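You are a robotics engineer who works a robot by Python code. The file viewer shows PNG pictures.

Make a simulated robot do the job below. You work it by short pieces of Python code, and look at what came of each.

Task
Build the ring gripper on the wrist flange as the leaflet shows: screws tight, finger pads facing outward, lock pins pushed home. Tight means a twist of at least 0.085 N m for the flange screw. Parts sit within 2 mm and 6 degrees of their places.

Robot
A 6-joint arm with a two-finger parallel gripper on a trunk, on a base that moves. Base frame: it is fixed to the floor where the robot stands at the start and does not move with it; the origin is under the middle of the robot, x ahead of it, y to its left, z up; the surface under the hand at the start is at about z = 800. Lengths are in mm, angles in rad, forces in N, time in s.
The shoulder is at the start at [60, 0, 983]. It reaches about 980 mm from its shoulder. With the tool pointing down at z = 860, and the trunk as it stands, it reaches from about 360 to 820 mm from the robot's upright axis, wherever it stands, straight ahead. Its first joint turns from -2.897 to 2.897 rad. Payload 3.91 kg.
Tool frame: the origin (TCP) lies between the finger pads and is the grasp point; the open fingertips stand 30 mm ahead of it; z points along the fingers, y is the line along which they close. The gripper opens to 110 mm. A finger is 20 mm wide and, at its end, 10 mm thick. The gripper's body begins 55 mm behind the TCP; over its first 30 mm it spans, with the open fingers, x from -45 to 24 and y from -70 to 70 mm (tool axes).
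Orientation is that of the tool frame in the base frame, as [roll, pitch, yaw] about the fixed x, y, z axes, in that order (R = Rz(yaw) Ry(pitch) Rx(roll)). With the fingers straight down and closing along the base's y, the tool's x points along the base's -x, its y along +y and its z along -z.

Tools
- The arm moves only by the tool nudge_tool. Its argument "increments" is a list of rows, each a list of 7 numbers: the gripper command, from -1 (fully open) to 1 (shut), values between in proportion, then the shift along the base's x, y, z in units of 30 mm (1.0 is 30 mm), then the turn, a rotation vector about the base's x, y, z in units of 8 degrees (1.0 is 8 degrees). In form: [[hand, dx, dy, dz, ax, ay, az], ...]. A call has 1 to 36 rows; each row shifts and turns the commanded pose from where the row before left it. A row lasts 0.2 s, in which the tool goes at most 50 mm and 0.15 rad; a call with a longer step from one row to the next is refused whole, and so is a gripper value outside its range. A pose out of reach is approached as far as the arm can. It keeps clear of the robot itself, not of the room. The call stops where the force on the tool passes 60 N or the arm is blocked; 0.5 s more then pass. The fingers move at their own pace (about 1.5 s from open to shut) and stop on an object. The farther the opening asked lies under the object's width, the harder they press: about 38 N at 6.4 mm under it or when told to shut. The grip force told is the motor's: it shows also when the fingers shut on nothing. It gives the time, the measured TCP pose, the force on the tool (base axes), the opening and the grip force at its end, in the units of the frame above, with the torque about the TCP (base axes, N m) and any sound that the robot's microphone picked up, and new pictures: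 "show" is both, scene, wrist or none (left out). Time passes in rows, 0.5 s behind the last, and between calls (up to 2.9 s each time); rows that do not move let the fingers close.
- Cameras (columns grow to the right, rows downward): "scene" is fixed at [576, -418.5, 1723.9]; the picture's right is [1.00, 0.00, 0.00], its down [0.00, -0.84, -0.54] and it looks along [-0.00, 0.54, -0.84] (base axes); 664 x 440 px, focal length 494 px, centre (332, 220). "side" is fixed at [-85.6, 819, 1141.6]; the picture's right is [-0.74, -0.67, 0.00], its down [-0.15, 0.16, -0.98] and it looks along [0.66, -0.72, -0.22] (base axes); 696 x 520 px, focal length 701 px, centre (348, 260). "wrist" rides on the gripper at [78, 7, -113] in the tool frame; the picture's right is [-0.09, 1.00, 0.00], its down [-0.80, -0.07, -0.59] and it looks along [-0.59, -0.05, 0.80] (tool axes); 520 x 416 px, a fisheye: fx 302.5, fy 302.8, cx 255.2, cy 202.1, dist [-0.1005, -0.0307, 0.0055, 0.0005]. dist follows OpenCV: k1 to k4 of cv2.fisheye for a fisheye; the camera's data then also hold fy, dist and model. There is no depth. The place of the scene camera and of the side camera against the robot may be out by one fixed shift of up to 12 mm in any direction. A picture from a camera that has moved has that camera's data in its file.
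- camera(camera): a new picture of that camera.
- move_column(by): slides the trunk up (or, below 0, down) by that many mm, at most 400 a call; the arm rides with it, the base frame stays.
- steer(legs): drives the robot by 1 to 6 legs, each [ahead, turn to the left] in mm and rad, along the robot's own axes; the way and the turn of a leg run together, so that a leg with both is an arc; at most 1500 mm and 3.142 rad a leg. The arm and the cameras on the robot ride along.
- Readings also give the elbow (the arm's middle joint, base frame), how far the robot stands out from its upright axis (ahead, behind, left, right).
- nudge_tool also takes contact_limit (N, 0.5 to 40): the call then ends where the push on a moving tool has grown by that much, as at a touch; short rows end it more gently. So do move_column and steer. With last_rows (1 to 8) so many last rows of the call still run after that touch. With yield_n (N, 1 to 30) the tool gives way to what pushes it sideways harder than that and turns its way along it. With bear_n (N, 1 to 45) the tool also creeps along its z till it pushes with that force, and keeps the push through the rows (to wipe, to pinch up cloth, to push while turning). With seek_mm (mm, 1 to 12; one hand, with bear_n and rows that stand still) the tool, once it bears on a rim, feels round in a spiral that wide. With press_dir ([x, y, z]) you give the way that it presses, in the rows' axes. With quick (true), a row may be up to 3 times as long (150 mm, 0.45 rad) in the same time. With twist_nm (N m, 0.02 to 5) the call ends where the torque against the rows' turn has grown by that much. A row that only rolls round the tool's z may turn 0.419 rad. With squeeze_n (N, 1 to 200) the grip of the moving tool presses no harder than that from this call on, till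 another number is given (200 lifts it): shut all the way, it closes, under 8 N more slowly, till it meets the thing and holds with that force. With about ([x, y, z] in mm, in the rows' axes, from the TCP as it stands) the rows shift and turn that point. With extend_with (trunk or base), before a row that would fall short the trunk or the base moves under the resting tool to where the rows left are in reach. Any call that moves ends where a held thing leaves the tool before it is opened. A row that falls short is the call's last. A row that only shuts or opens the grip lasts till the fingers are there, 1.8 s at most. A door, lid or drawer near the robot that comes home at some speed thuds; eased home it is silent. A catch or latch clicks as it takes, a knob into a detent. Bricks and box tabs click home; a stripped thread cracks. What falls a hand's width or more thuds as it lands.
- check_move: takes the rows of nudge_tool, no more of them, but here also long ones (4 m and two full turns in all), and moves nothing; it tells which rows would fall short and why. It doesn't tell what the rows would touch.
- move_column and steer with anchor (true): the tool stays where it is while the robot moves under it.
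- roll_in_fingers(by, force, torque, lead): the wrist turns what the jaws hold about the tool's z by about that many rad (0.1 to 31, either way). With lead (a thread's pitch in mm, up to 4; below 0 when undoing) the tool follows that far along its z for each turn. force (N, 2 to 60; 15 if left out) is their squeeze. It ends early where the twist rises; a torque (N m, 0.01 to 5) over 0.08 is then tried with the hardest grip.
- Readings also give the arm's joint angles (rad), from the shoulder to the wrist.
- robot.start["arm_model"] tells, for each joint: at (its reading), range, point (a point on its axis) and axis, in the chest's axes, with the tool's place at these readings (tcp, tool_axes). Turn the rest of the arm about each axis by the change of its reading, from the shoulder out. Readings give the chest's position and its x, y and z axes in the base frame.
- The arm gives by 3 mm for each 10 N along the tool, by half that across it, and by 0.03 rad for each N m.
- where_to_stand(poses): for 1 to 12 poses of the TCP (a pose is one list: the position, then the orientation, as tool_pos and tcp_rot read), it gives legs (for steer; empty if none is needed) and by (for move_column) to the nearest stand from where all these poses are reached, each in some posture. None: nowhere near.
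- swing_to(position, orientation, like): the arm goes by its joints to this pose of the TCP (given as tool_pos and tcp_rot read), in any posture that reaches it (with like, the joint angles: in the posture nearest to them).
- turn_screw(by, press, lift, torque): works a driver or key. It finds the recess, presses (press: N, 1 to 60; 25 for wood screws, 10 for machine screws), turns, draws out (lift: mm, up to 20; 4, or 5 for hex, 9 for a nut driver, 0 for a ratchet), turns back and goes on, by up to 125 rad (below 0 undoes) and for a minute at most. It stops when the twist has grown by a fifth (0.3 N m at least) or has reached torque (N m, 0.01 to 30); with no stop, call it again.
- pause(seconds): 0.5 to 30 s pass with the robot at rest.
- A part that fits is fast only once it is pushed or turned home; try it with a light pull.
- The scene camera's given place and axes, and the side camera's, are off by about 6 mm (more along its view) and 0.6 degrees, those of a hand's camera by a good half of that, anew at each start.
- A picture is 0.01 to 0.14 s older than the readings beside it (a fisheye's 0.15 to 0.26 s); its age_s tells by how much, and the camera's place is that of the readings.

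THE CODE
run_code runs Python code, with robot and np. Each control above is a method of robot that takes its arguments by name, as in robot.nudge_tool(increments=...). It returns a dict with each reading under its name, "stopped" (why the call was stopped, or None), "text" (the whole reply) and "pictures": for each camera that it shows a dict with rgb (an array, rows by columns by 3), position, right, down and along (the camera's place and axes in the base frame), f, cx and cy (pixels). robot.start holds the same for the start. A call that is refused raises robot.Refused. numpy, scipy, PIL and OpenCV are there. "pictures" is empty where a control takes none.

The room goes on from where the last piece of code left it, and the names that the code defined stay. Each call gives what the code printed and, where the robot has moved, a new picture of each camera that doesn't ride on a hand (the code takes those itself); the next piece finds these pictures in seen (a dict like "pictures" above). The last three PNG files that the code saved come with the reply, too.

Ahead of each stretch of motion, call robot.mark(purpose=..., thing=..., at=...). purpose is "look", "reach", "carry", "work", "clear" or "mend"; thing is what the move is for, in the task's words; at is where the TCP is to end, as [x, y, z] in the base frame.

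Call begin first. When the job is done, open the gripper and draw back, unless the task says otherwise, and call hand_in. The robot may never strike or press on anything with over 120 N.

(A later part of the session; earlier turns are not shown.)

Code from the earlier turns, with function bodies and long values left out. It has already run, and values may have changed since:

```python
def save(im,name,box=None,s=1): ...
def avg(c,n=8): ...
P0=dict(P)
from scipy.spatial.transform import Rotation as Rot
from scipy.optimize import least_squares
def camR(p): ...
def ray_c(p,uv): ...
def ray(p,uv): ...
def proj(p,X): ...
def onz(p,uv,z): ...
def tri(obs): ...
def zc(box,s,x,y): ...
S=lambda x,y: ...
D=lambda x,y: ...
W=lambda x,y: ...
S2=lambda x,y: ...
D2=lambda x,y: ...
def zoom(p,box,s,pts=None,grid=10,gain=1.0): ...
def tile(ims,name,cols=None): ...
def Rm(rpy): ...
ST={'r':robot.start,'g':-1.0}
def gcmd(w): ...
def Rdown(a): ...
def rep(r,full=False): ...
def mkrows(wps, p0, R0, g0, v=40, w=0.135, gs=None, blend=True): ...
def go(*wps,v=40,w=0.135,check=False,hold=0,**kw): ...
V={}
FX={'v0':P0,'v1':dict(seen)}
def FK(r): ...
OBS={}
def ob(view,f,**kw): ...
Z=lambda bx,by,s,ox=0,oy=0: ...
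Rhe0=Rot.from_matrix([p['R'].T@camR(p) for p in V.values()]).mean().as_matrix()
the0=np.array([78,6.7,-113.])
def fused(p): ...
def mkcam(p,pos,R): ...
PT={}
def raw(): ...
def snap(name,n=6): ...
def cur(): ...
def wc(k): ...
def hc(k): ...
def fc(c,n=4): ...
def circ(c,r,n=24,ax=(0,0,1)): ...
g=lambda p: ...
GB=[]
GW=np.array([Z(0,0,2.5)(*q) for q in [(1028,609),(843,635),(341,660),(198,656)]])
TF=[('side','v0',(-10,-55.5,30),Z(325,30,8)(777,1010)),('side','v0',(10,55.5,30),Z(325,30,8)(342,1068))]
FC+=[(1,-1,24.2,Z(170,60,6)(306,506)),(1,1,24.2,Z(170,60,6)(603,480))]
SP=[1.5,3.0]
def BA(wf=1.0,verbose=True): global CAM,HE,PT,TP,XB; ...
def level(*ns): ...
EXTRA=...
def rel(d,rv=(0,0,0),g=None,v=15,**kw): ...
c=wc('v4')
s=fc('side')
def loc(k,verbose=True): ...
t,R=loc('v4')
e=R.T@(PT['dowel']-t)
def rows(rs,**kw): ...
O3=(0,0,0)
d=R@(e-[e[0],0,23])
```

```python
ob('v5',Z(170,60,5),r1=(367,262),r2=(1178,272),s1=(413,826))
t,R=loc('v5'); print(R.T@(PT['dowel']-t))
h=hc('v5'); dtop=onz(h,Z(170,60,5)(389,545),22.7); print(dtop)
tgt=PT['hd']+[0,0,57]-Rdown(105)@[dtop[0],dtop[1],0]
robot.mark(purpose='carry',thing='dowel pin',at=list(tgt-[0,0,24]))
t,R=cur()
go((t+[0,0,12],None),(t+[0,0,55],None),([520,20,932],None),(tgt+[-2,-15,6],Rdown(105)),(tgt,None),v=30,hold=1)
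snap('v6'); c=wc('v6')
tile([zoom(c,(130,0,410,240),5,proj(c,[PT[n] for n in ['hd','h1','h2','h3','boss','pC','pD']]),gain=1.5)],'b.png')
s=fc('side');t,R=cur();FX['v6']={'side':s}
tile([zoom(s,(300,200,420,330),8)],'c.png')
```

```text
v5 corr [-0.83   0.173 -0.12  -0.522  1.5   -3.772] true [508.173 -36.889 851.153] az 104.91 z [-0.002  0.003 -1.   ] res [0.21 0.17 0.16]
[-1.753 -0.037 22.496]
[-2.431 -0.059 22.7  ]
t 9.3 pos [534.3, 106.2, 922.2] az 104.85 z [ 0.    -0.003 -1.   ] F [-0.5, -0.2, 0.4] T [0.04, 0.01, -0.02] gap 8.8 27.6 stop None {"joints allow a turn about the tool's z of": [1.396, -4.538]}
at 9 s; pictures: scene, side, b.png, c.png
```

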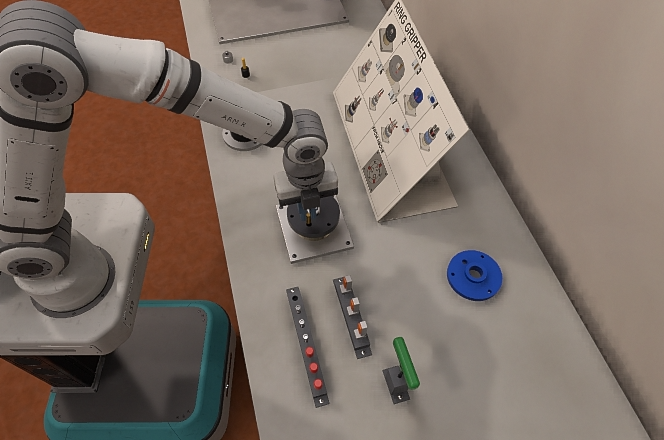

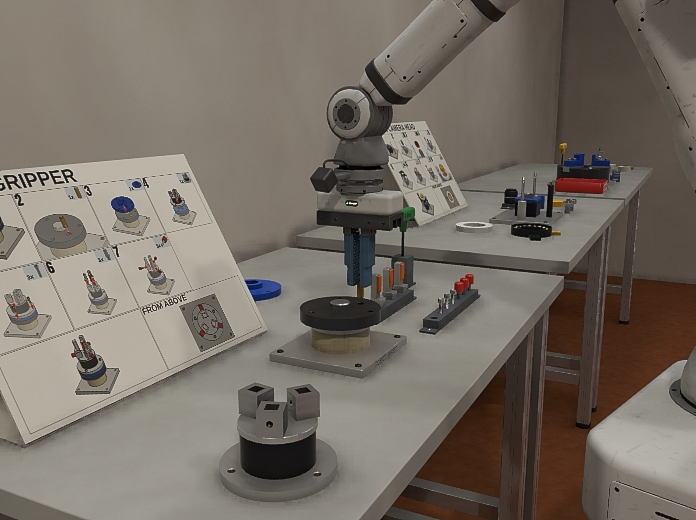

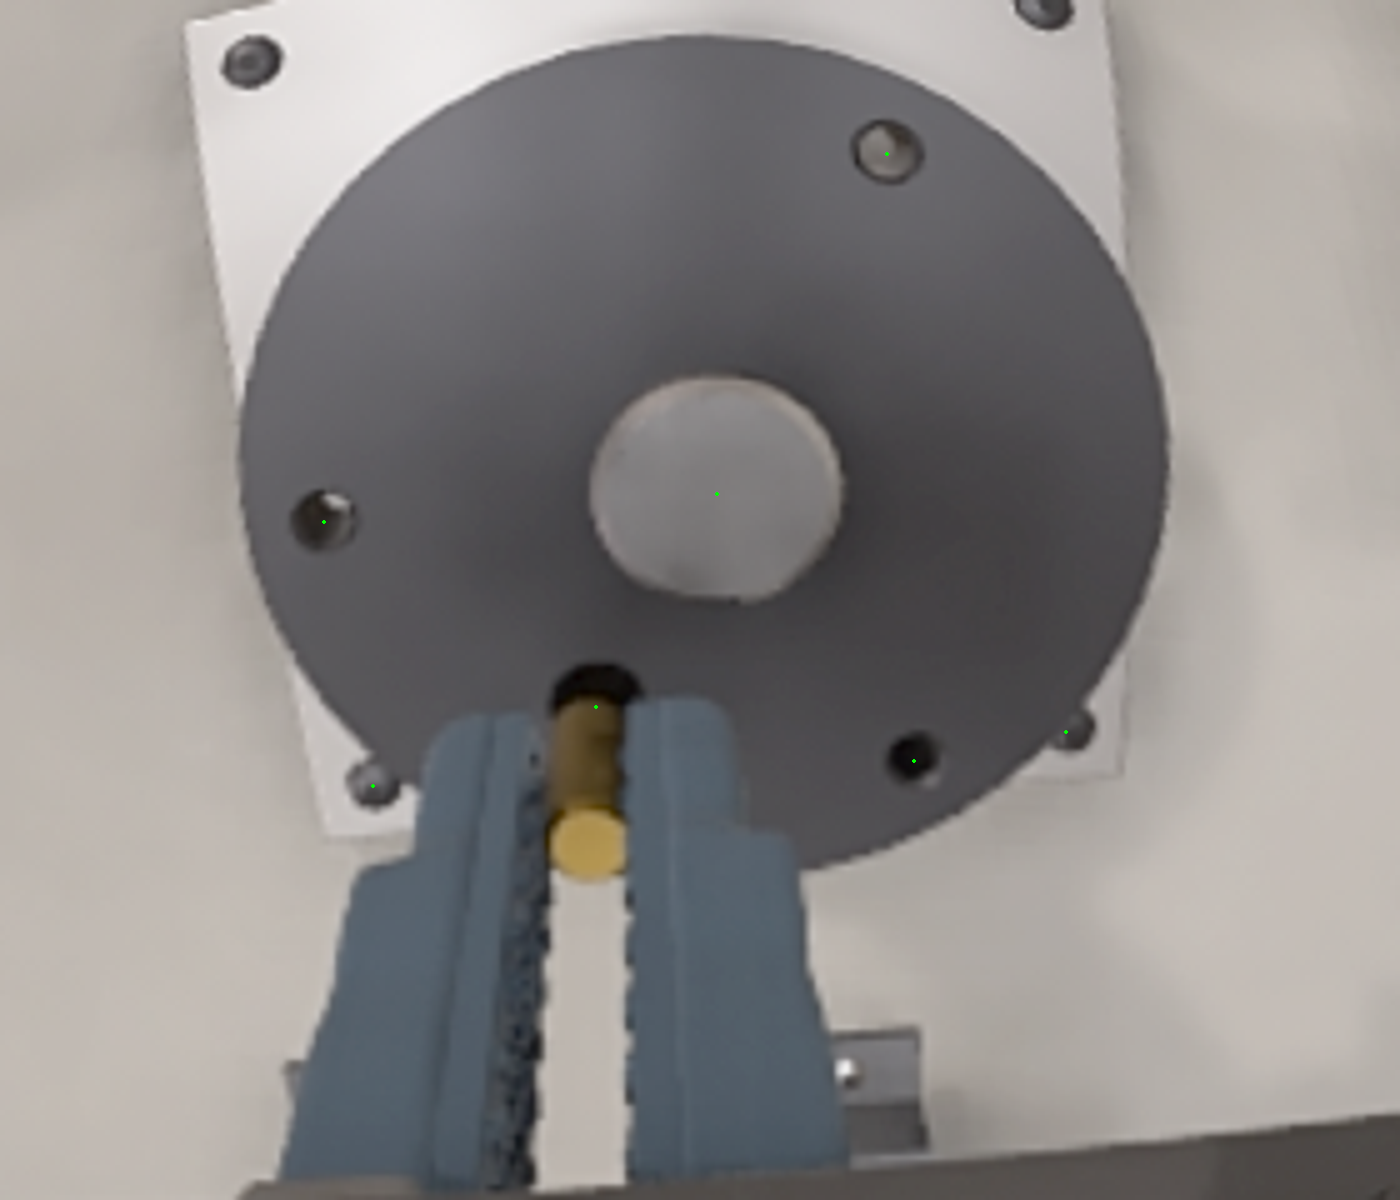

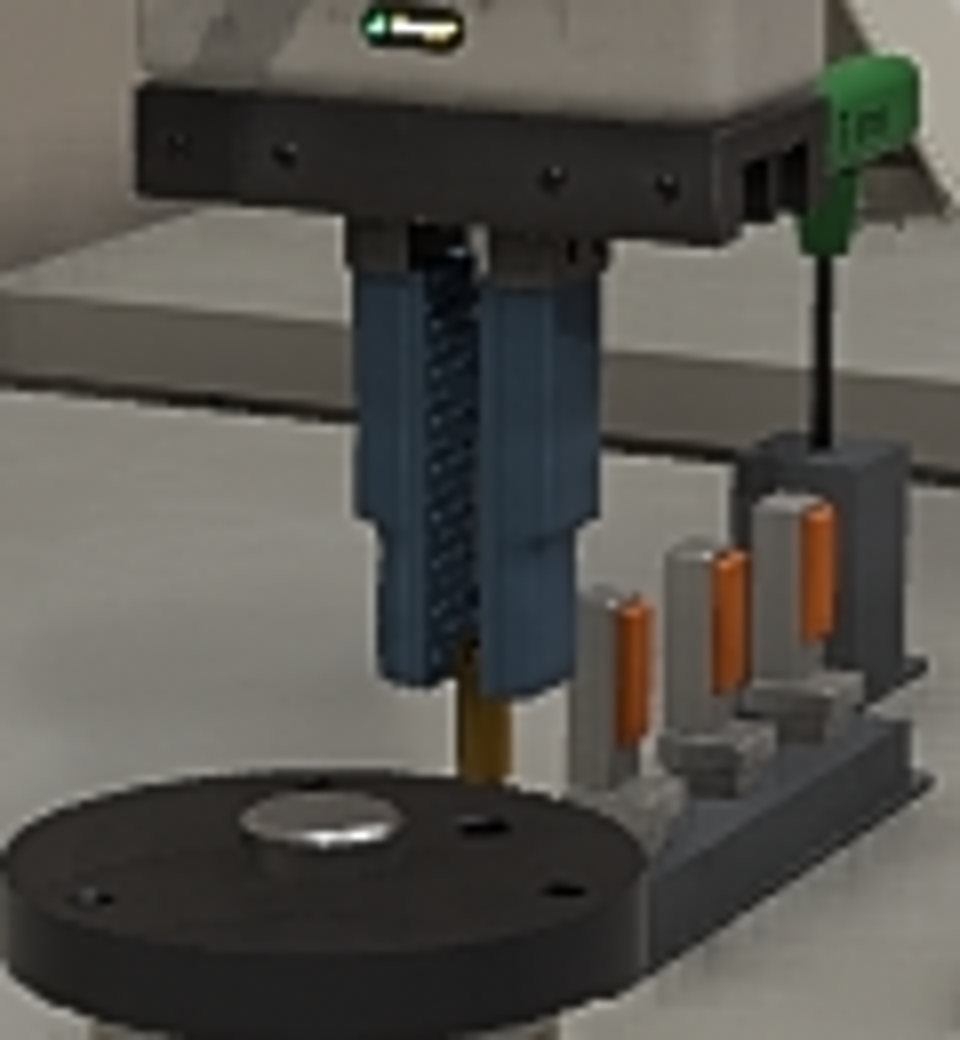

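```python
ob('v6',Z(130,0,5),pA=(252,62),h1=(324,520),h2=(888,151),h3=(914,758),boss=(717,494),pC=(374,784),r2=(846,1072))
GB.append(('side','v6',np.array([Z(300,200,8)(*q) for q in [(179,147),(286,155),(553,178),(667,186)]])))
BA(verbose=['hd','h1','h2','h3','boss','dowel','s1'])
t,R=TP['v6']; print('hole in tool',R.T@(PT['hd']-t),R[:,2])
h=hc('v6'); print('top',onz(h,Z(130,0,5)(588,845),22.6))
t5,R5=TP['v5']; print(R5.T@(PT['dowel']-t5))
FCEN=np.mean([PT[n] for n in['h1','h2','h3']],0); print(FCEN)
for n in['h1','h2','h3','hd','boss']:
    d=PT[n]-FCEN; print(n,np.hypot(*d[:2]),np.degrees(np.arctan2(d[1],d[0])))
c=CAM['v6']
tile([zoom(c,(220,120,280,185),16,np.vstack([proj(c,circ(PT['hd'],5.5)),proj(h,circ([-2.3,0,22.6],4.5)),proj(h,circ([-2.3,0,47],4.5))]),gain=2)],'b.png')
```

```text
cost 66.49371530200517 208 he [-2.904  3.285  1.548 -5.222 -3.494 -0.484 -0.418  0.885] [-1.009  1.275 -2.135 -0.896] sd [0.422 0.176 0.565 1.03  2.193 1.508 0.113 0.171]
fixed [ -2.61  -15.706   6.212  -5.936  -8.941  -8.188] [-3.93  -4.139  1.153  2.252  1.79   1.285]
v3 [-0.274 -0.799  0.14  -1.612  2.512 -5.231] [510.012 -44.072 868.41 ]
v4 [-0.68  -0.302 -0.277 -0.992  0.919 -1.158] [507.139 -37.91  852.9  ]
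v5 [-0.301  0.28  -0.219 -0.017  0.14  -0.899] [508.703 -36.782 851.055]
v6 [ 0.131 -0.024  0.6    0.018 -0.566 -0.903] [534.208 106.384 922.603]
h1 [499.47 123.68 865.6 ] {'scene': 0.1, 'side': 0.2, 'v0': 0.4, 'v1': 0.2, 'v2': 0.3, 'v6': 0.1}
h2 [555.17 179.99 865.58] {'scene': 0.1, 'side': 0.2, 'v0': 0.1, 'v1': 0.3, 'v2': 0.2, 'v6': 0.2}
h3 [575.9  103.82 865.63] {'scene': 0.1, 'side': 0.3, 'v0': 0.3, 'v1': 0.1, 'v2': 0.2, 'v6': 0.1}
hd [535.24 104.06 865.59] {'scene': 0.1, 'side': 0.4, 'v0': 0.1, 'v1': 0.2, 'v2': 0.4}
boss [543.61 135.66 872.36] {'scene': 0.1, 'side': 0.3, 'v0': 0.4, 'v1': 0.4, 'v2': 0.5, 'v6': 0.3}
dowel [508.98 -38.51 828.63] {'scene': 0.2, 'side': 0.3, 'v0': 0.5, 'v1': 0.2, 'v2': 0.2, 'v3': 0.2, 'v4': 0.3}
s1 [516.52 -66.77 839.16] {'v2': 0.2, 'scene': 0.3, 'side': 0.5, 'v3': 0.0, 'v4': 0.2, 'v5': 0.0}
hole in tool [-2.287  0.427 57.017] [ 0.001 -0.004 -1.   ]
top [-2.358 -0.146 22.6  ]
[-1.813 -0.189 22.423]
[543.514 135.829 865.603]
h1 45.687021128193614 -164.573625276697
h2 45.67524883963662 75.21421540862922
h3 45.53456825184051 -44.666862830063096
hd 32.82912855707127 -104.59229589932998
boss 0.19697161729025944 -60.42511042241673
at 9 s; pictures: b.png
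```

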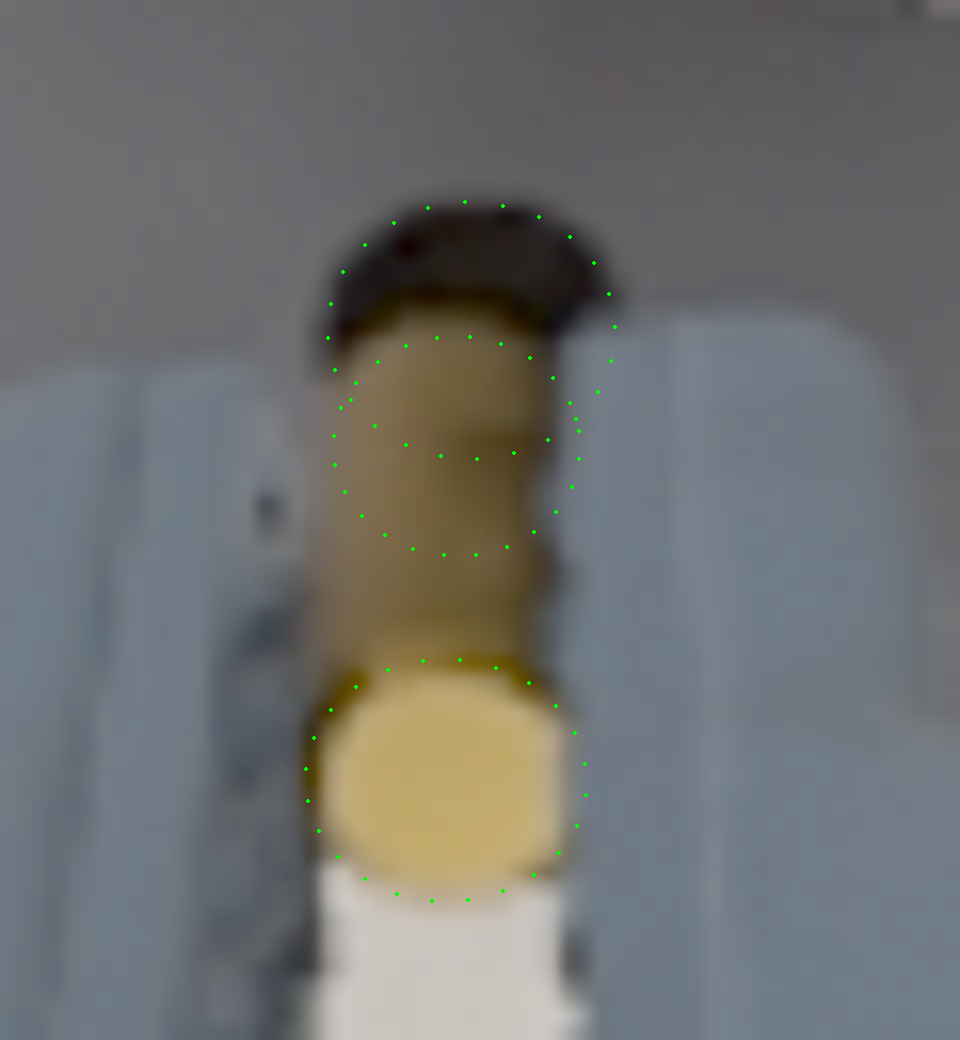

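```python
d=R@[0.1,0.55,0]
rows([(1,d+[0,0,-3])]+[(1,(0,0,-2.5))]*9,contact_limit=6)
snap('v7');print(cur()[0]); s=fc('side')
tile([zoom(V['v7'],(190,90,310,210),7,gain=1.5),zoom(s,(300,220,420,340),7)],'b.png')
```

```text
t 11.7 pos [534.0, 108.5, 898.1] az 104.85 z [ 0.    -0.003 -1.   ] F [0.1, -0.1, -1.1] T [0.02, 0.03, 0.0] gap 8.8 27.6 stop None {"joints allow a turn about the tool's z of": [1.396, -4.538]}
[534.935 107.752 898.329]
at 12 s; pictures: scene, side, b.png
```

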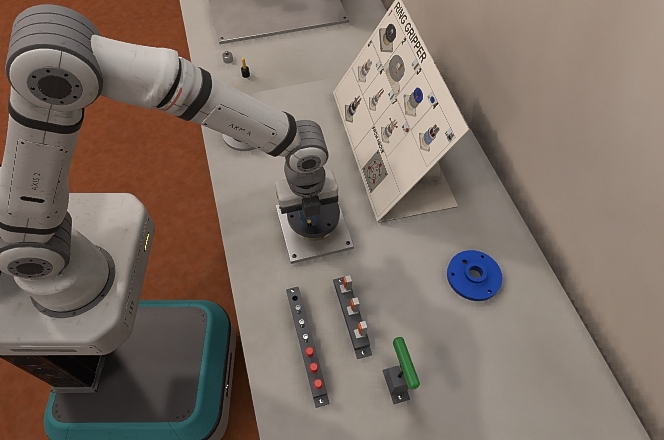

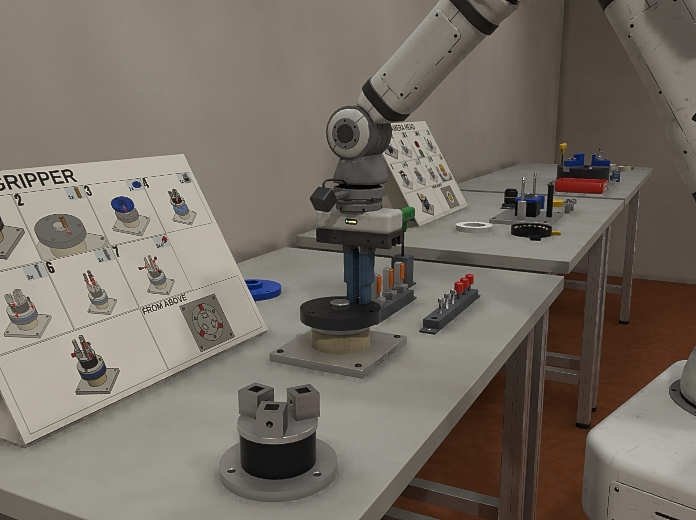

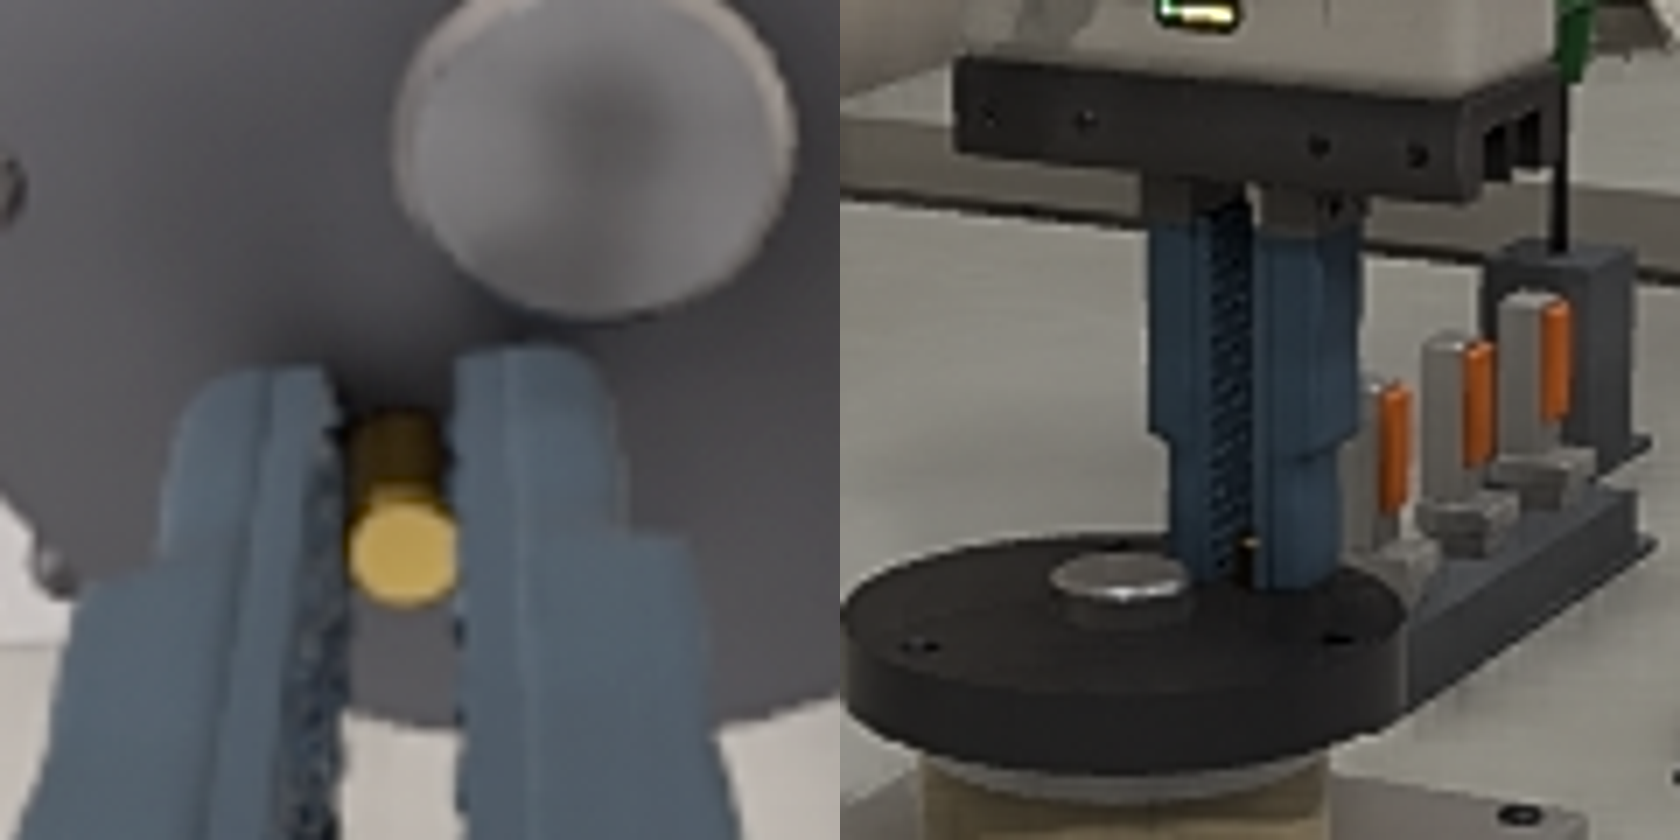

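```python
robot.mark(purpose='work',thing='dowel pin',at=[535,107,896])
rows([(1,(0,0,-1))]*5,contact_limit=8)
snap('v8');print(cur()[0]); s=fc('side')
tile([zoom(V['v8'],(190,90,310,210),7,gain=1.5),zoom(s,(300,220,420,340),7)],'b.png')
```

```text
t 13.3 pos [533.7, 108.5, 897.9] az 104.85 z [ 0.002 -0.002 -1.   ] F [-1.0, -0.1, 1.2] T [-0.01, 0.01, -0.01] gap 8.8 27.5 stop stopped in row 5: the force on the tool changed by as much as was asked; the commanded pose now lies on the row's line, as far along as the tool got {"joints allow a turn about the tool's z of": [1.396, -4.538], 'stopped in row 5': "the force on the tool changed by as much as was asked; the commanded pose now lies on the row's line, as far along as the tool got"}
[534.451 107.681 898.021]
at 13 s; pictures: scene, side, b.png
```

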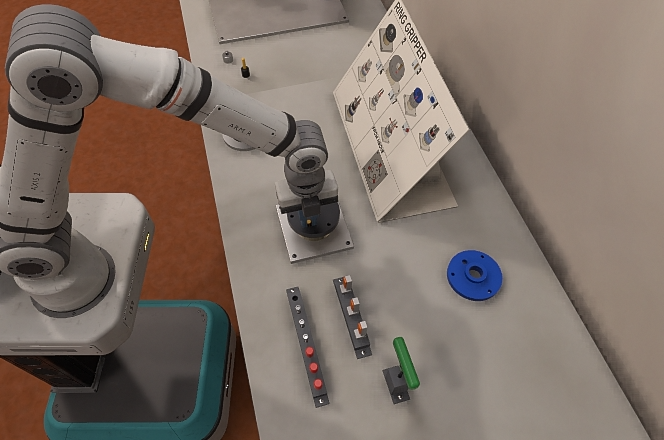

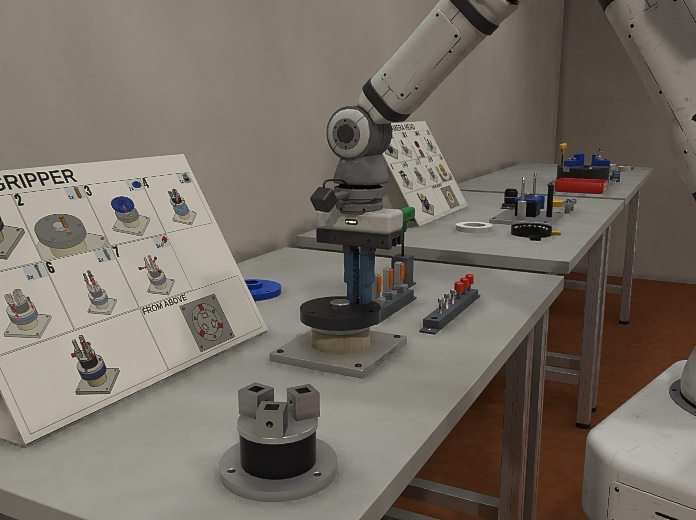

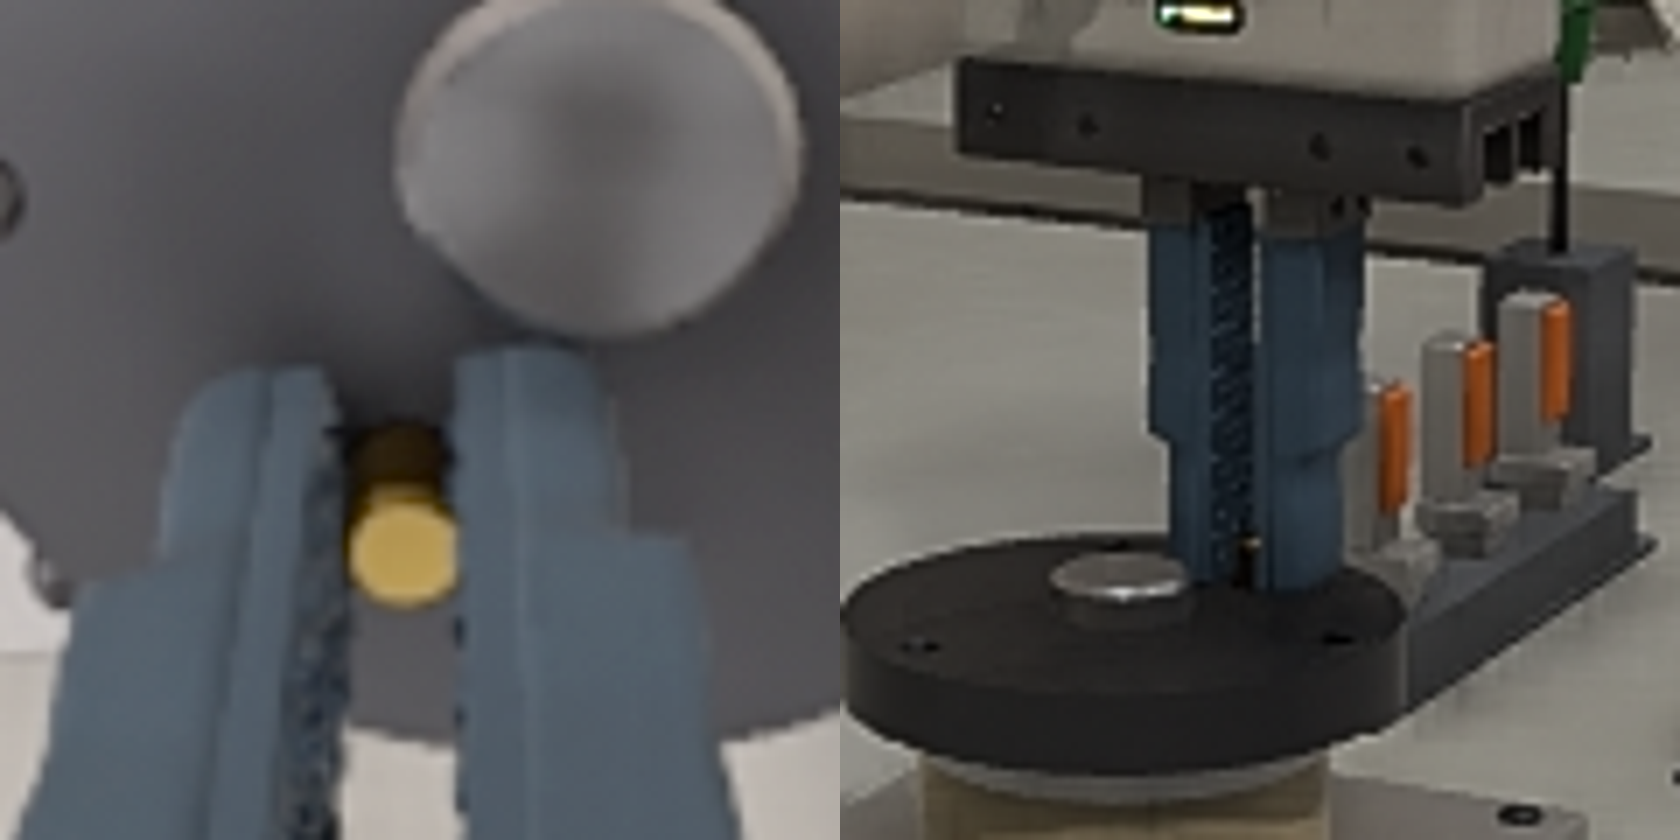

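```python
def rep(r,full=False):
    ST['r']=r
    if full: print(r['text']); return r
    R=Rm(r['tcp_rot'])
    ex={k:v for k,v in r.items() if k not in ('stopped','text','time_s','tool_pos','tcp_rot','contact_force','wrist_torque','finger_gap','grasp_force','joint angles','elbow','trunk travel left (down, up)','robot x, y, heading','stands out','chest position','chest axes','pictures') and not k.startswith('stopped in')}
    print('t',r['time_s'],'pos',r['tool_pos'],'az %.2f'%np.degrees(np.arctan2(R[1,0],R[0,0])),'z',R[:,2],'F',r['contact_force'],'T',r['wrist_torque'],'gap',r['finger_gap'],r['grasp_force'],'stop',r['stopped'],ex)
    return r
c=CAM['v2']; s=CAM['side']
tile([zoom(c,(310,52,350,92),18,proj(c,np.vstack([circ(PT['hd'],5.3),circ(PT['hd']-[0,0,17.5],5.3)])),gain=1.5),zoom(s,(295,285,385,345),10,proj(s,np.vstack([circ(FCEN,54,48),circ(FCEN-[0,0,17.5],54,48)])),gain=1.5)],'a.png')
AC=np.mean([PT[n] for n in['a1','a2','a3']],0); print(AC,PT['ac'])
for n in['a1','a2','a3','ad']:
    d=PT[n]-AC; print(n,np.hypot(*d[:2]),np.degrees(np.arctan2(d[1],d[0])))
M=np.vstack([circ(AC,54,48),circ(AC-[0,0,10.5],54,48),circ(AC,21,24),circ(AC+[0,0,8.5],21,24),circ(AC+[0,0,8.5],13.5,24)])
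tile([zoom(CAM['scene'],(440,240,510,310),11,proj(CAM['scene'],M)),zoom(c,(435,188,505,258),11,proj(c,M),gain=1.4)],'b.png')
def rpy(R): return [float(x) for x in Rot.from_matrix(R).as_euler('xyz')]
def pose(p,R): return [float(x) for x in p]+rpy(R)
print(robot.where_to_stand(poses=[pose([877,16,843],Rdown(105))])['text'])
print(robot.where_to_stand(poses=[pose([877,16,843],Rdown(105)),pose([877,16,930],Rdown(105)),pose([543,136,905],Rdown(225)),pose([368,410,860],Rdown(180))])['text'])
go(([560,100,980],None),([877,16,900],None),([877,16,843],None),check=True)
```

```text
[877.357  16.668 812.79 ] [877.612  16.393 821.907]
a1 45.87810323589434 -178.8199858700428
a2 46.11425383030191 61.070039742871785
a3 45.92015557046246 -59.130290670004264
ad 32.90701104020805 120.68527663835302
legs: [[225.0, 0.0]]
by: 100.0
legs: [[225.0, 0.0]]
by: 100.0
14 would fall short: row 11, 12 (row 11: the arm is stretched; short by 27.0 mm and 0.0 rad; no clear posture reaches the last pose from here; it does with the base 100.0 mm ahead and 0.0 to the left; it does with the tool turned by [0.14, -0.506, 0.0] rad about the base axes; with extend_with the robot looks for a place from which the rows are in reach)
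at 13 s; pictures: scene, side, a.png, b.png
```

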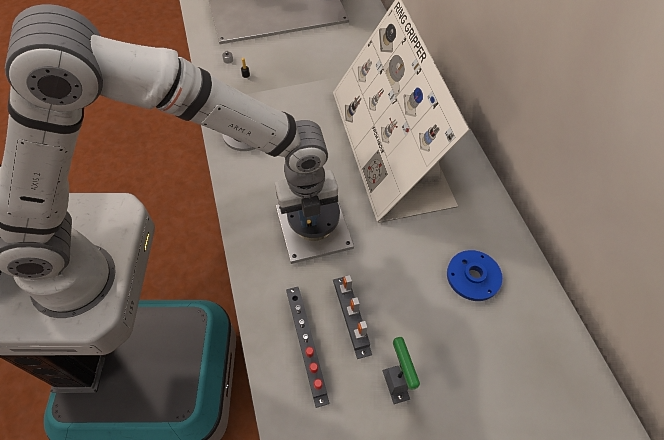

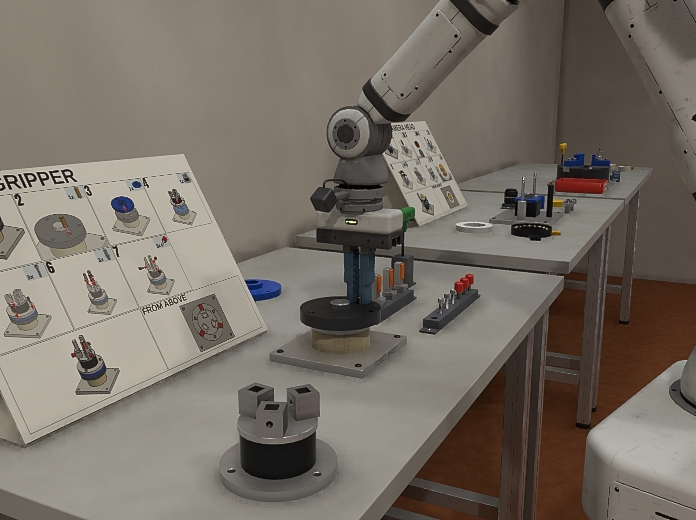

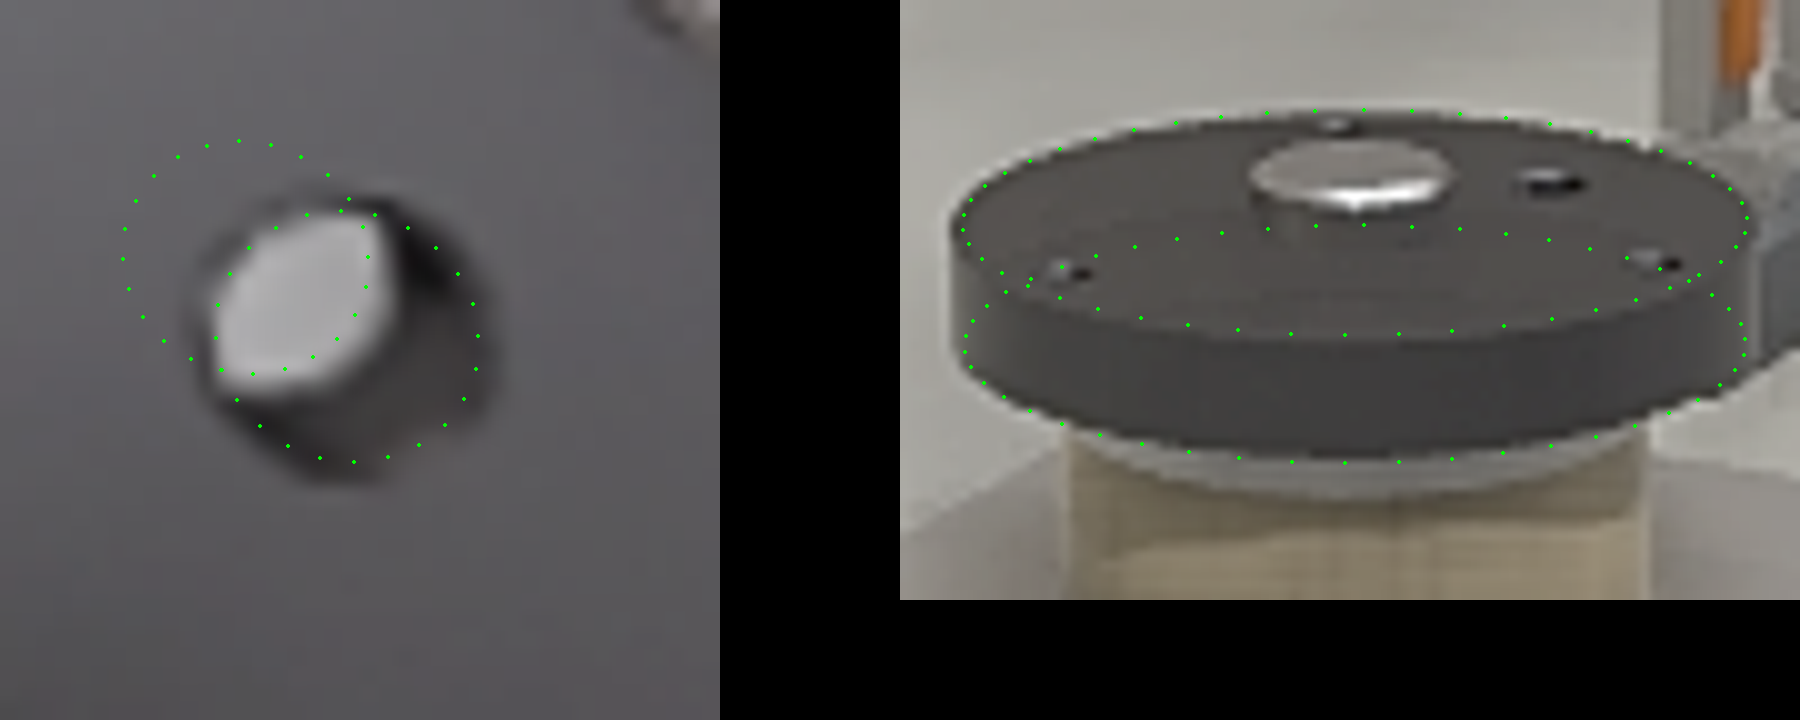

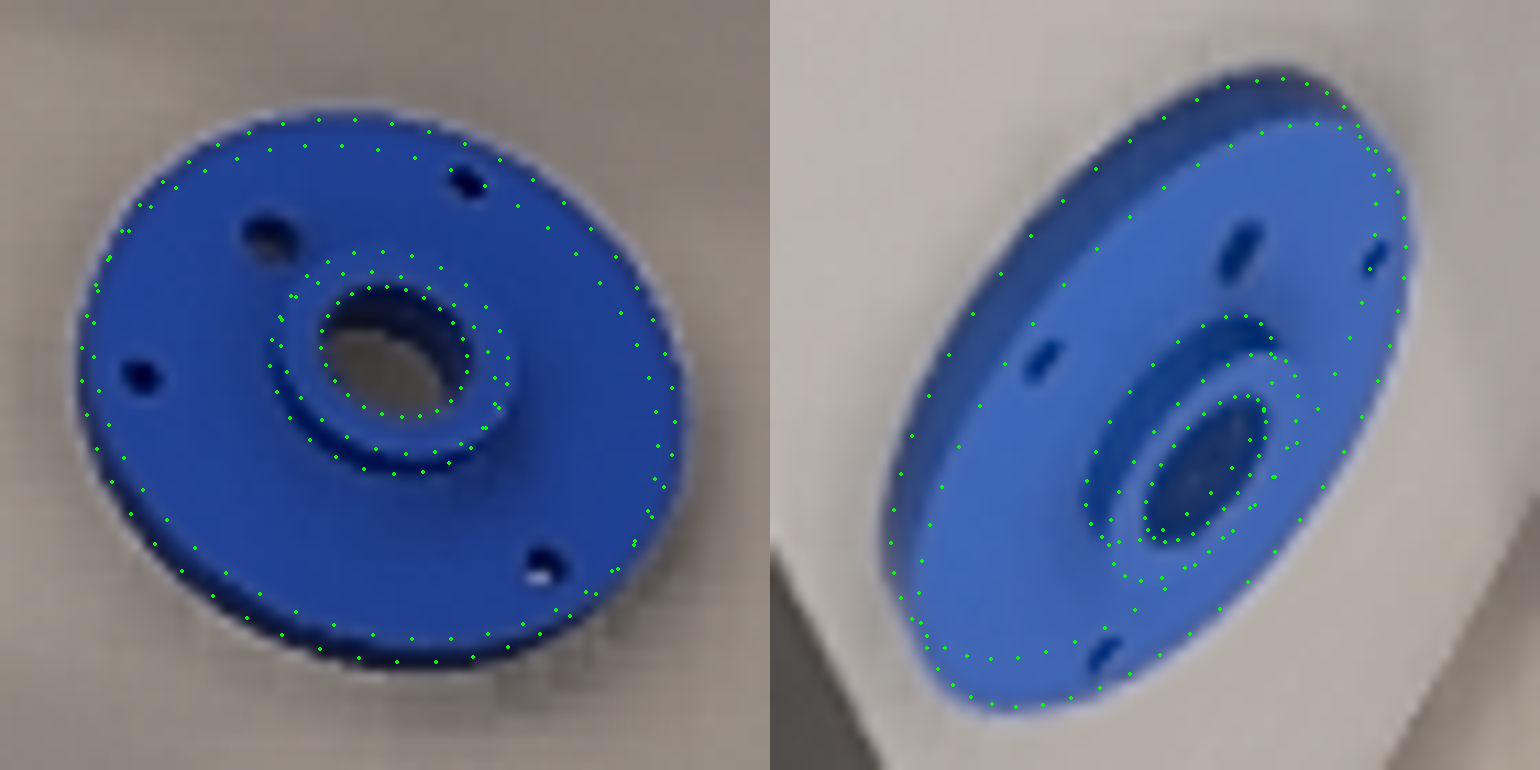

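```python
sc,sd=CAM['scene'],CAM['side']
print('table edge',onz(sc,[(232,305),(200,110),(260,438)],802))
print('platform corner',tri([(sc,np.array([140,197.])),(sd,np.array([592,430.]))]))
for z in(700,750,800): print(z,onz(sc,[(140,197),(154,222),(130,356)],z))
print('base',onz(sc,[(228,318),(212,425)],200),onz(sc,[(235,330)],50))
print('legs',onz(sd,[(585,425),(625,322)],0))
src=np.float32([zc((0,140),4,*q) for q in [(735,55),(1070,760),(103,1215)]]); scn=[zc((320,0),5,*q) for q in [(748,645),(290,1105),(65,462)]]
LF=[tri([(sd,a),(sc,b)])[0] for a,b in zip(src,scn)]; print(LF, onz(sc,zc((320,0),5,690,1028),802))
print('key',tri([(sc,S2(990,720)),(sd,D2(428,135))]),tri([(sc,S2(943,812)),(sd,D2(421,490))]))
for a,b in [((583,130),(200,633)),((634,286),(298,586)),((688,450),(390,542)),((312,636),(873,702)),((340,745),(917,670)),((370,864),(957,640)),((256,432),(777,793)),((283,536),(826,760))]:
    print(tri([(sc,S2(*a)),(sd,D2(*b))]))
```

```text
table edge [[ 383.384  -48.067  802.   ]
 [ 245.492  489.133  802.   ]
 [ 457.359 -294.587  802.   ]]
platform corner (array([158.194, 194.342, 830.926]), [array([-0.9,  0.2]), array([-2., -0.])])
700 [[  99.798  286.577  700.   ]
 [ 149.116  211.872  700.   ]
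 [ 161.079 -119.403  700.   ]]
750 [[ 122.785  251.591  750.   ]
 [ 169.71   180.512  750.   ]
 [ 181.092 -134.683  750.   ]]
800 [[ 145.772  216.605  800.   ]
 [ 190.303  149.153  800.   ]
 [ 201.105 -149.963  800.   ]]
base [[ 251.822  157.299  200.   ]
 [ 240.635 -168.691  200.   ]] [249.685 170.806  50.   ]
legs [[  848.022 -1484.745     0.   ]
 [ 1208.164 -2783.287     0.   ]]
[array([ 829.977,  182.431, 1064.08 ]), array([684.264, 149.48 , 804.189]), array([587.92 , 554.356, 804.784])] [870.028 193.81  802.   ]
key (array([ 700.045, -204.254,  941.679]), [array([ 0.1, -0.1]), array([0.1, 0. ])]) (array([ 699.578, -202.926,  857.884]), [array([ 0., -0.]), array([0., 0.])])
(array([613.691, -21.553, 870.932]), [array([ 0.2, -0.2]), array([0.3, 0.1])])
(array([626.112, -67.439, 870.57 ]), [array([ 0.1, -0.1]), array([0.1, 0. ])])
(array([ 638.497, -113.326,  870.288]), [array([-0.1,  0.1]), array([-0.1, -0. ])])
(array([ 540.847, -153.815,  844.009]), [array([-0.1,  0. ]), array([-0.1, -0. ])])
(array([ 548.523, -182.168,  844.27 ]), [array([-0.1,  0.1]), array([-0.1, -0. ])])
(array([ 556.876, -211.634,  843.979]), [array([ 0.1, -0.1]), array([0.1, 0. ])])
(array([524.79 , -96.143, 839.024]), [array([ 0.1, -0.1]), array([0.2, 0. ])])
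(array([ 532.655, -125.018,  838.649]), [array([ 0.1, -0. ]), array([0.1, 0. ])])
at 13 s; pictures: none, as the robot has not moved
```

```python
robot.mark(purpose='clear',thing='dowel pin',at=[560,75,965])
rows([(gcmd(20),O3)])
t,R=cur()
go((t+[0,0,25],None,gcmd(20)),([560,75,965],Rdown(108),gcmd(62)))
snap('v9')
robot.mark(purpose='reach',thing='blue adapter plate',at=[877,16.5,844])
r=robot.steer(legs=[[80,0]]); rep(r,True)
snap('v10')
tile([zoom(V[k],(0,0,520,260),2.6,proj(wc(k),[PT[n] for n in PT]),gain=1.3) for k in['v9','v10']],'a.png',1)
```

```text
t 13.8 pos [533.7, 108.5, 897.6] az 104.85 z [ 0.002 -0.002 -1.   ] F [0.4, -0.1, -0.4] T [-0.01, -0.02, -0.03] gap 19.4 0.0 stop None {'mean force': [0.07, 0.13, 0.44], "joints allow a turn about the tool's z of": [1.396, -4.538]}
t 15.0 pos [559.0, 75.1, 964.0] az 108.06 z [ 0.003  0.002 -1.   ] F [0.2, -0.1, -0.3] T [0.01, 0.0, 0.02] gap 62.1 0.1 stop None {"joints allow a turn about the tool's z of": [1.571, -4.363]}
time_s: 16.7
tool_pos: [640.8, 73.6, 962.9]
tcp_rot: [3.138, -0.001, 1.884]
contact_force: [-1.0, 0.1, 0.3]
wrist_torque: [-0.04, 0.0, 0.01]
finger_gap: 62.1
grasp_force: 0.0
joint angles: [-0.147, 0.361, 0.0, 1.803, 0.0, 0.974, 1.403]
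elbow: [313.9, 24.7, 1341.8]
trunk travel left (down, up): [-408.0, 202.0]
robot x, y, heading: [81.2, 0.1, 0.002]
stands out: [621.0, 260.0, 263.0, 263.0]
chest position: [82.3, -0.7, 983.1]
chest axes: [[1.0, 0.0, -0.0002], [0.0, 1.0, 0.0], [0.0002, 0.0, 1.0]]
at 17 s; pictures: scene, side, a.png
```

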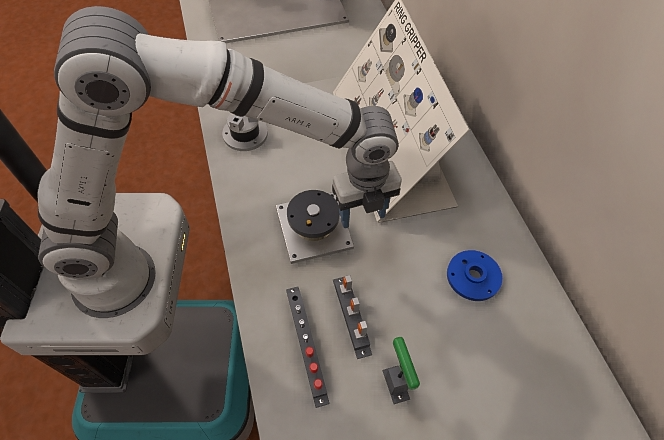

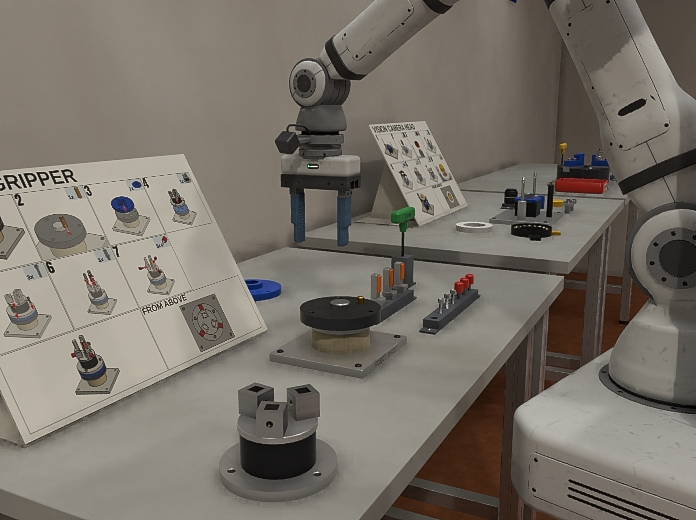

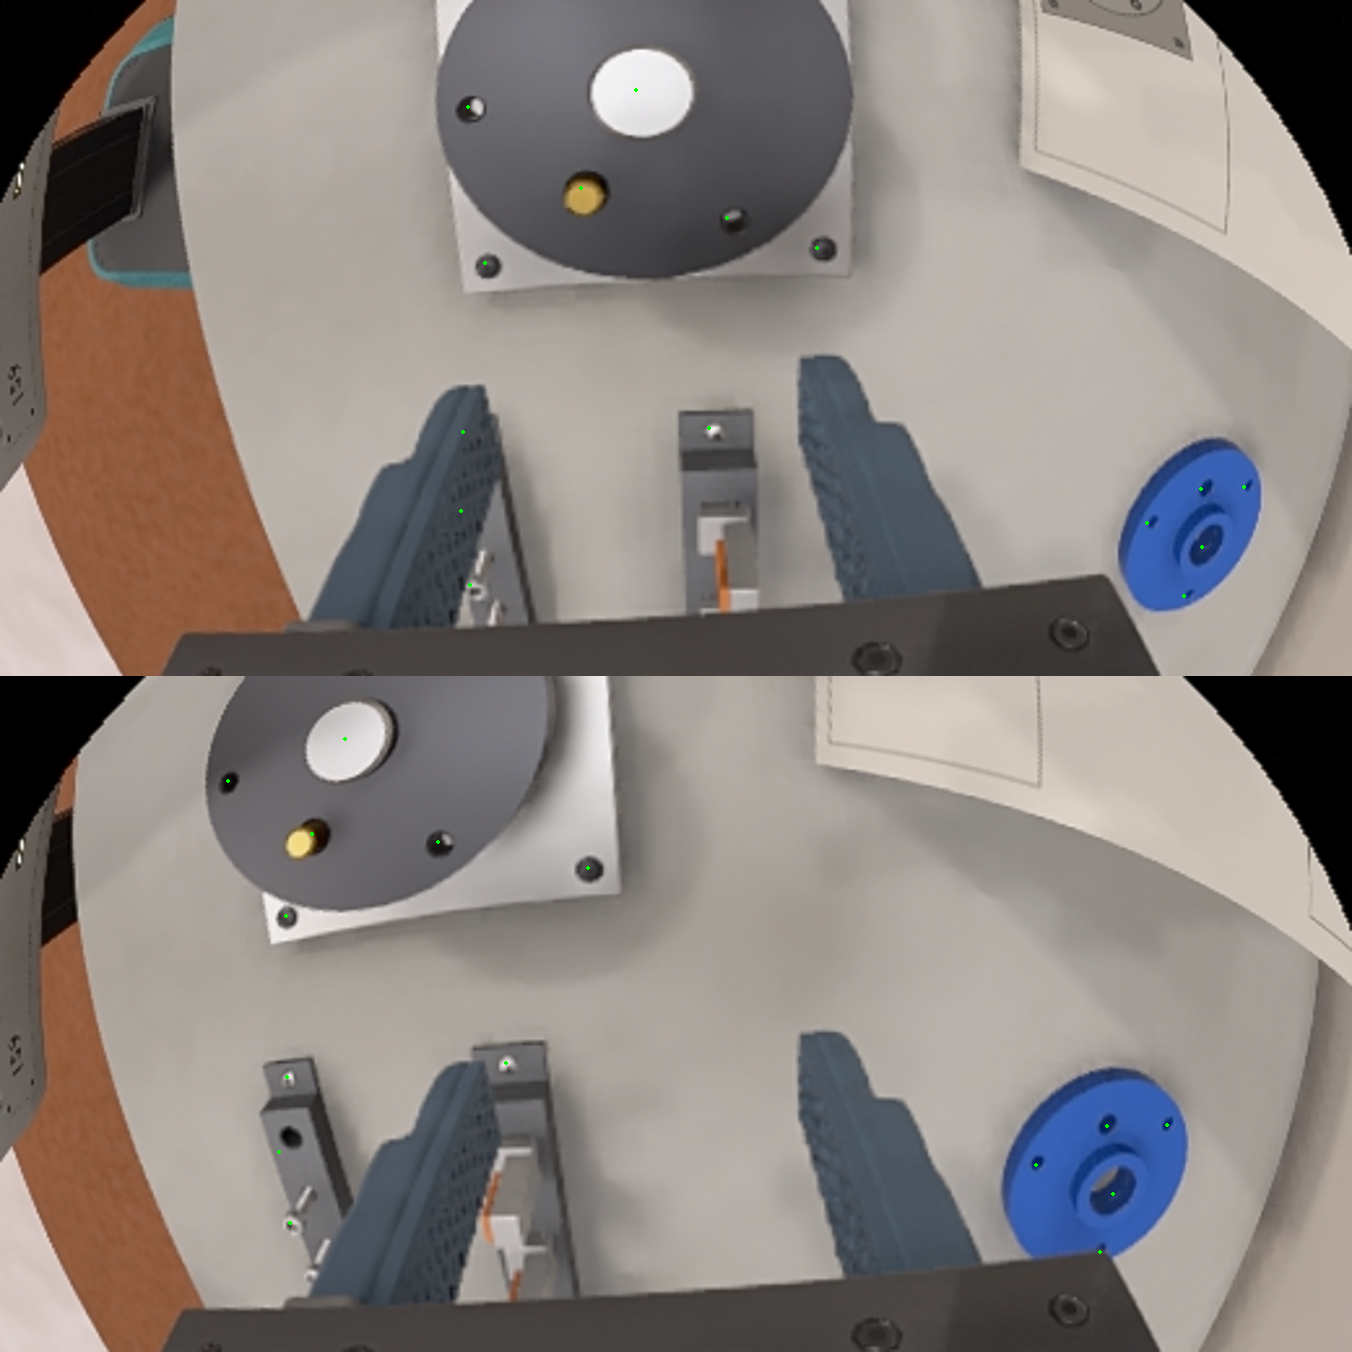

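```python
wp=[([760,30,935],Rdown(114)),([868,17,885],Rdown(120.7)),([877.4,16.6,864],Rdown(120.7))]
go(*wp,check=True)
go(*wp,hold=1)
snap('v11'); print(cur()[0]); c=wc('v11')
tile([zoom(c,(120,40,400,245),5,proj(c,[PT[n] for n in ['a1','a2','a3','ad','ac']]),gain=1.5)],'b.png')
```

```text
8 every row is in reach
t 18.7 pos [876.9, 16.3, 862.7] az 120.66 z [ 0.001 -0.001 -1.   ] F [0.3, -0.4, 0.4] T [-0.05, 0.01, -0.01] gap 62.1 0.1 stop None {"joints allow a turn about the tool's z of": [1.92, -4.014]}
[877.038  15.483 863.786]
at 19 s; pictures: scene, side, b.png
```

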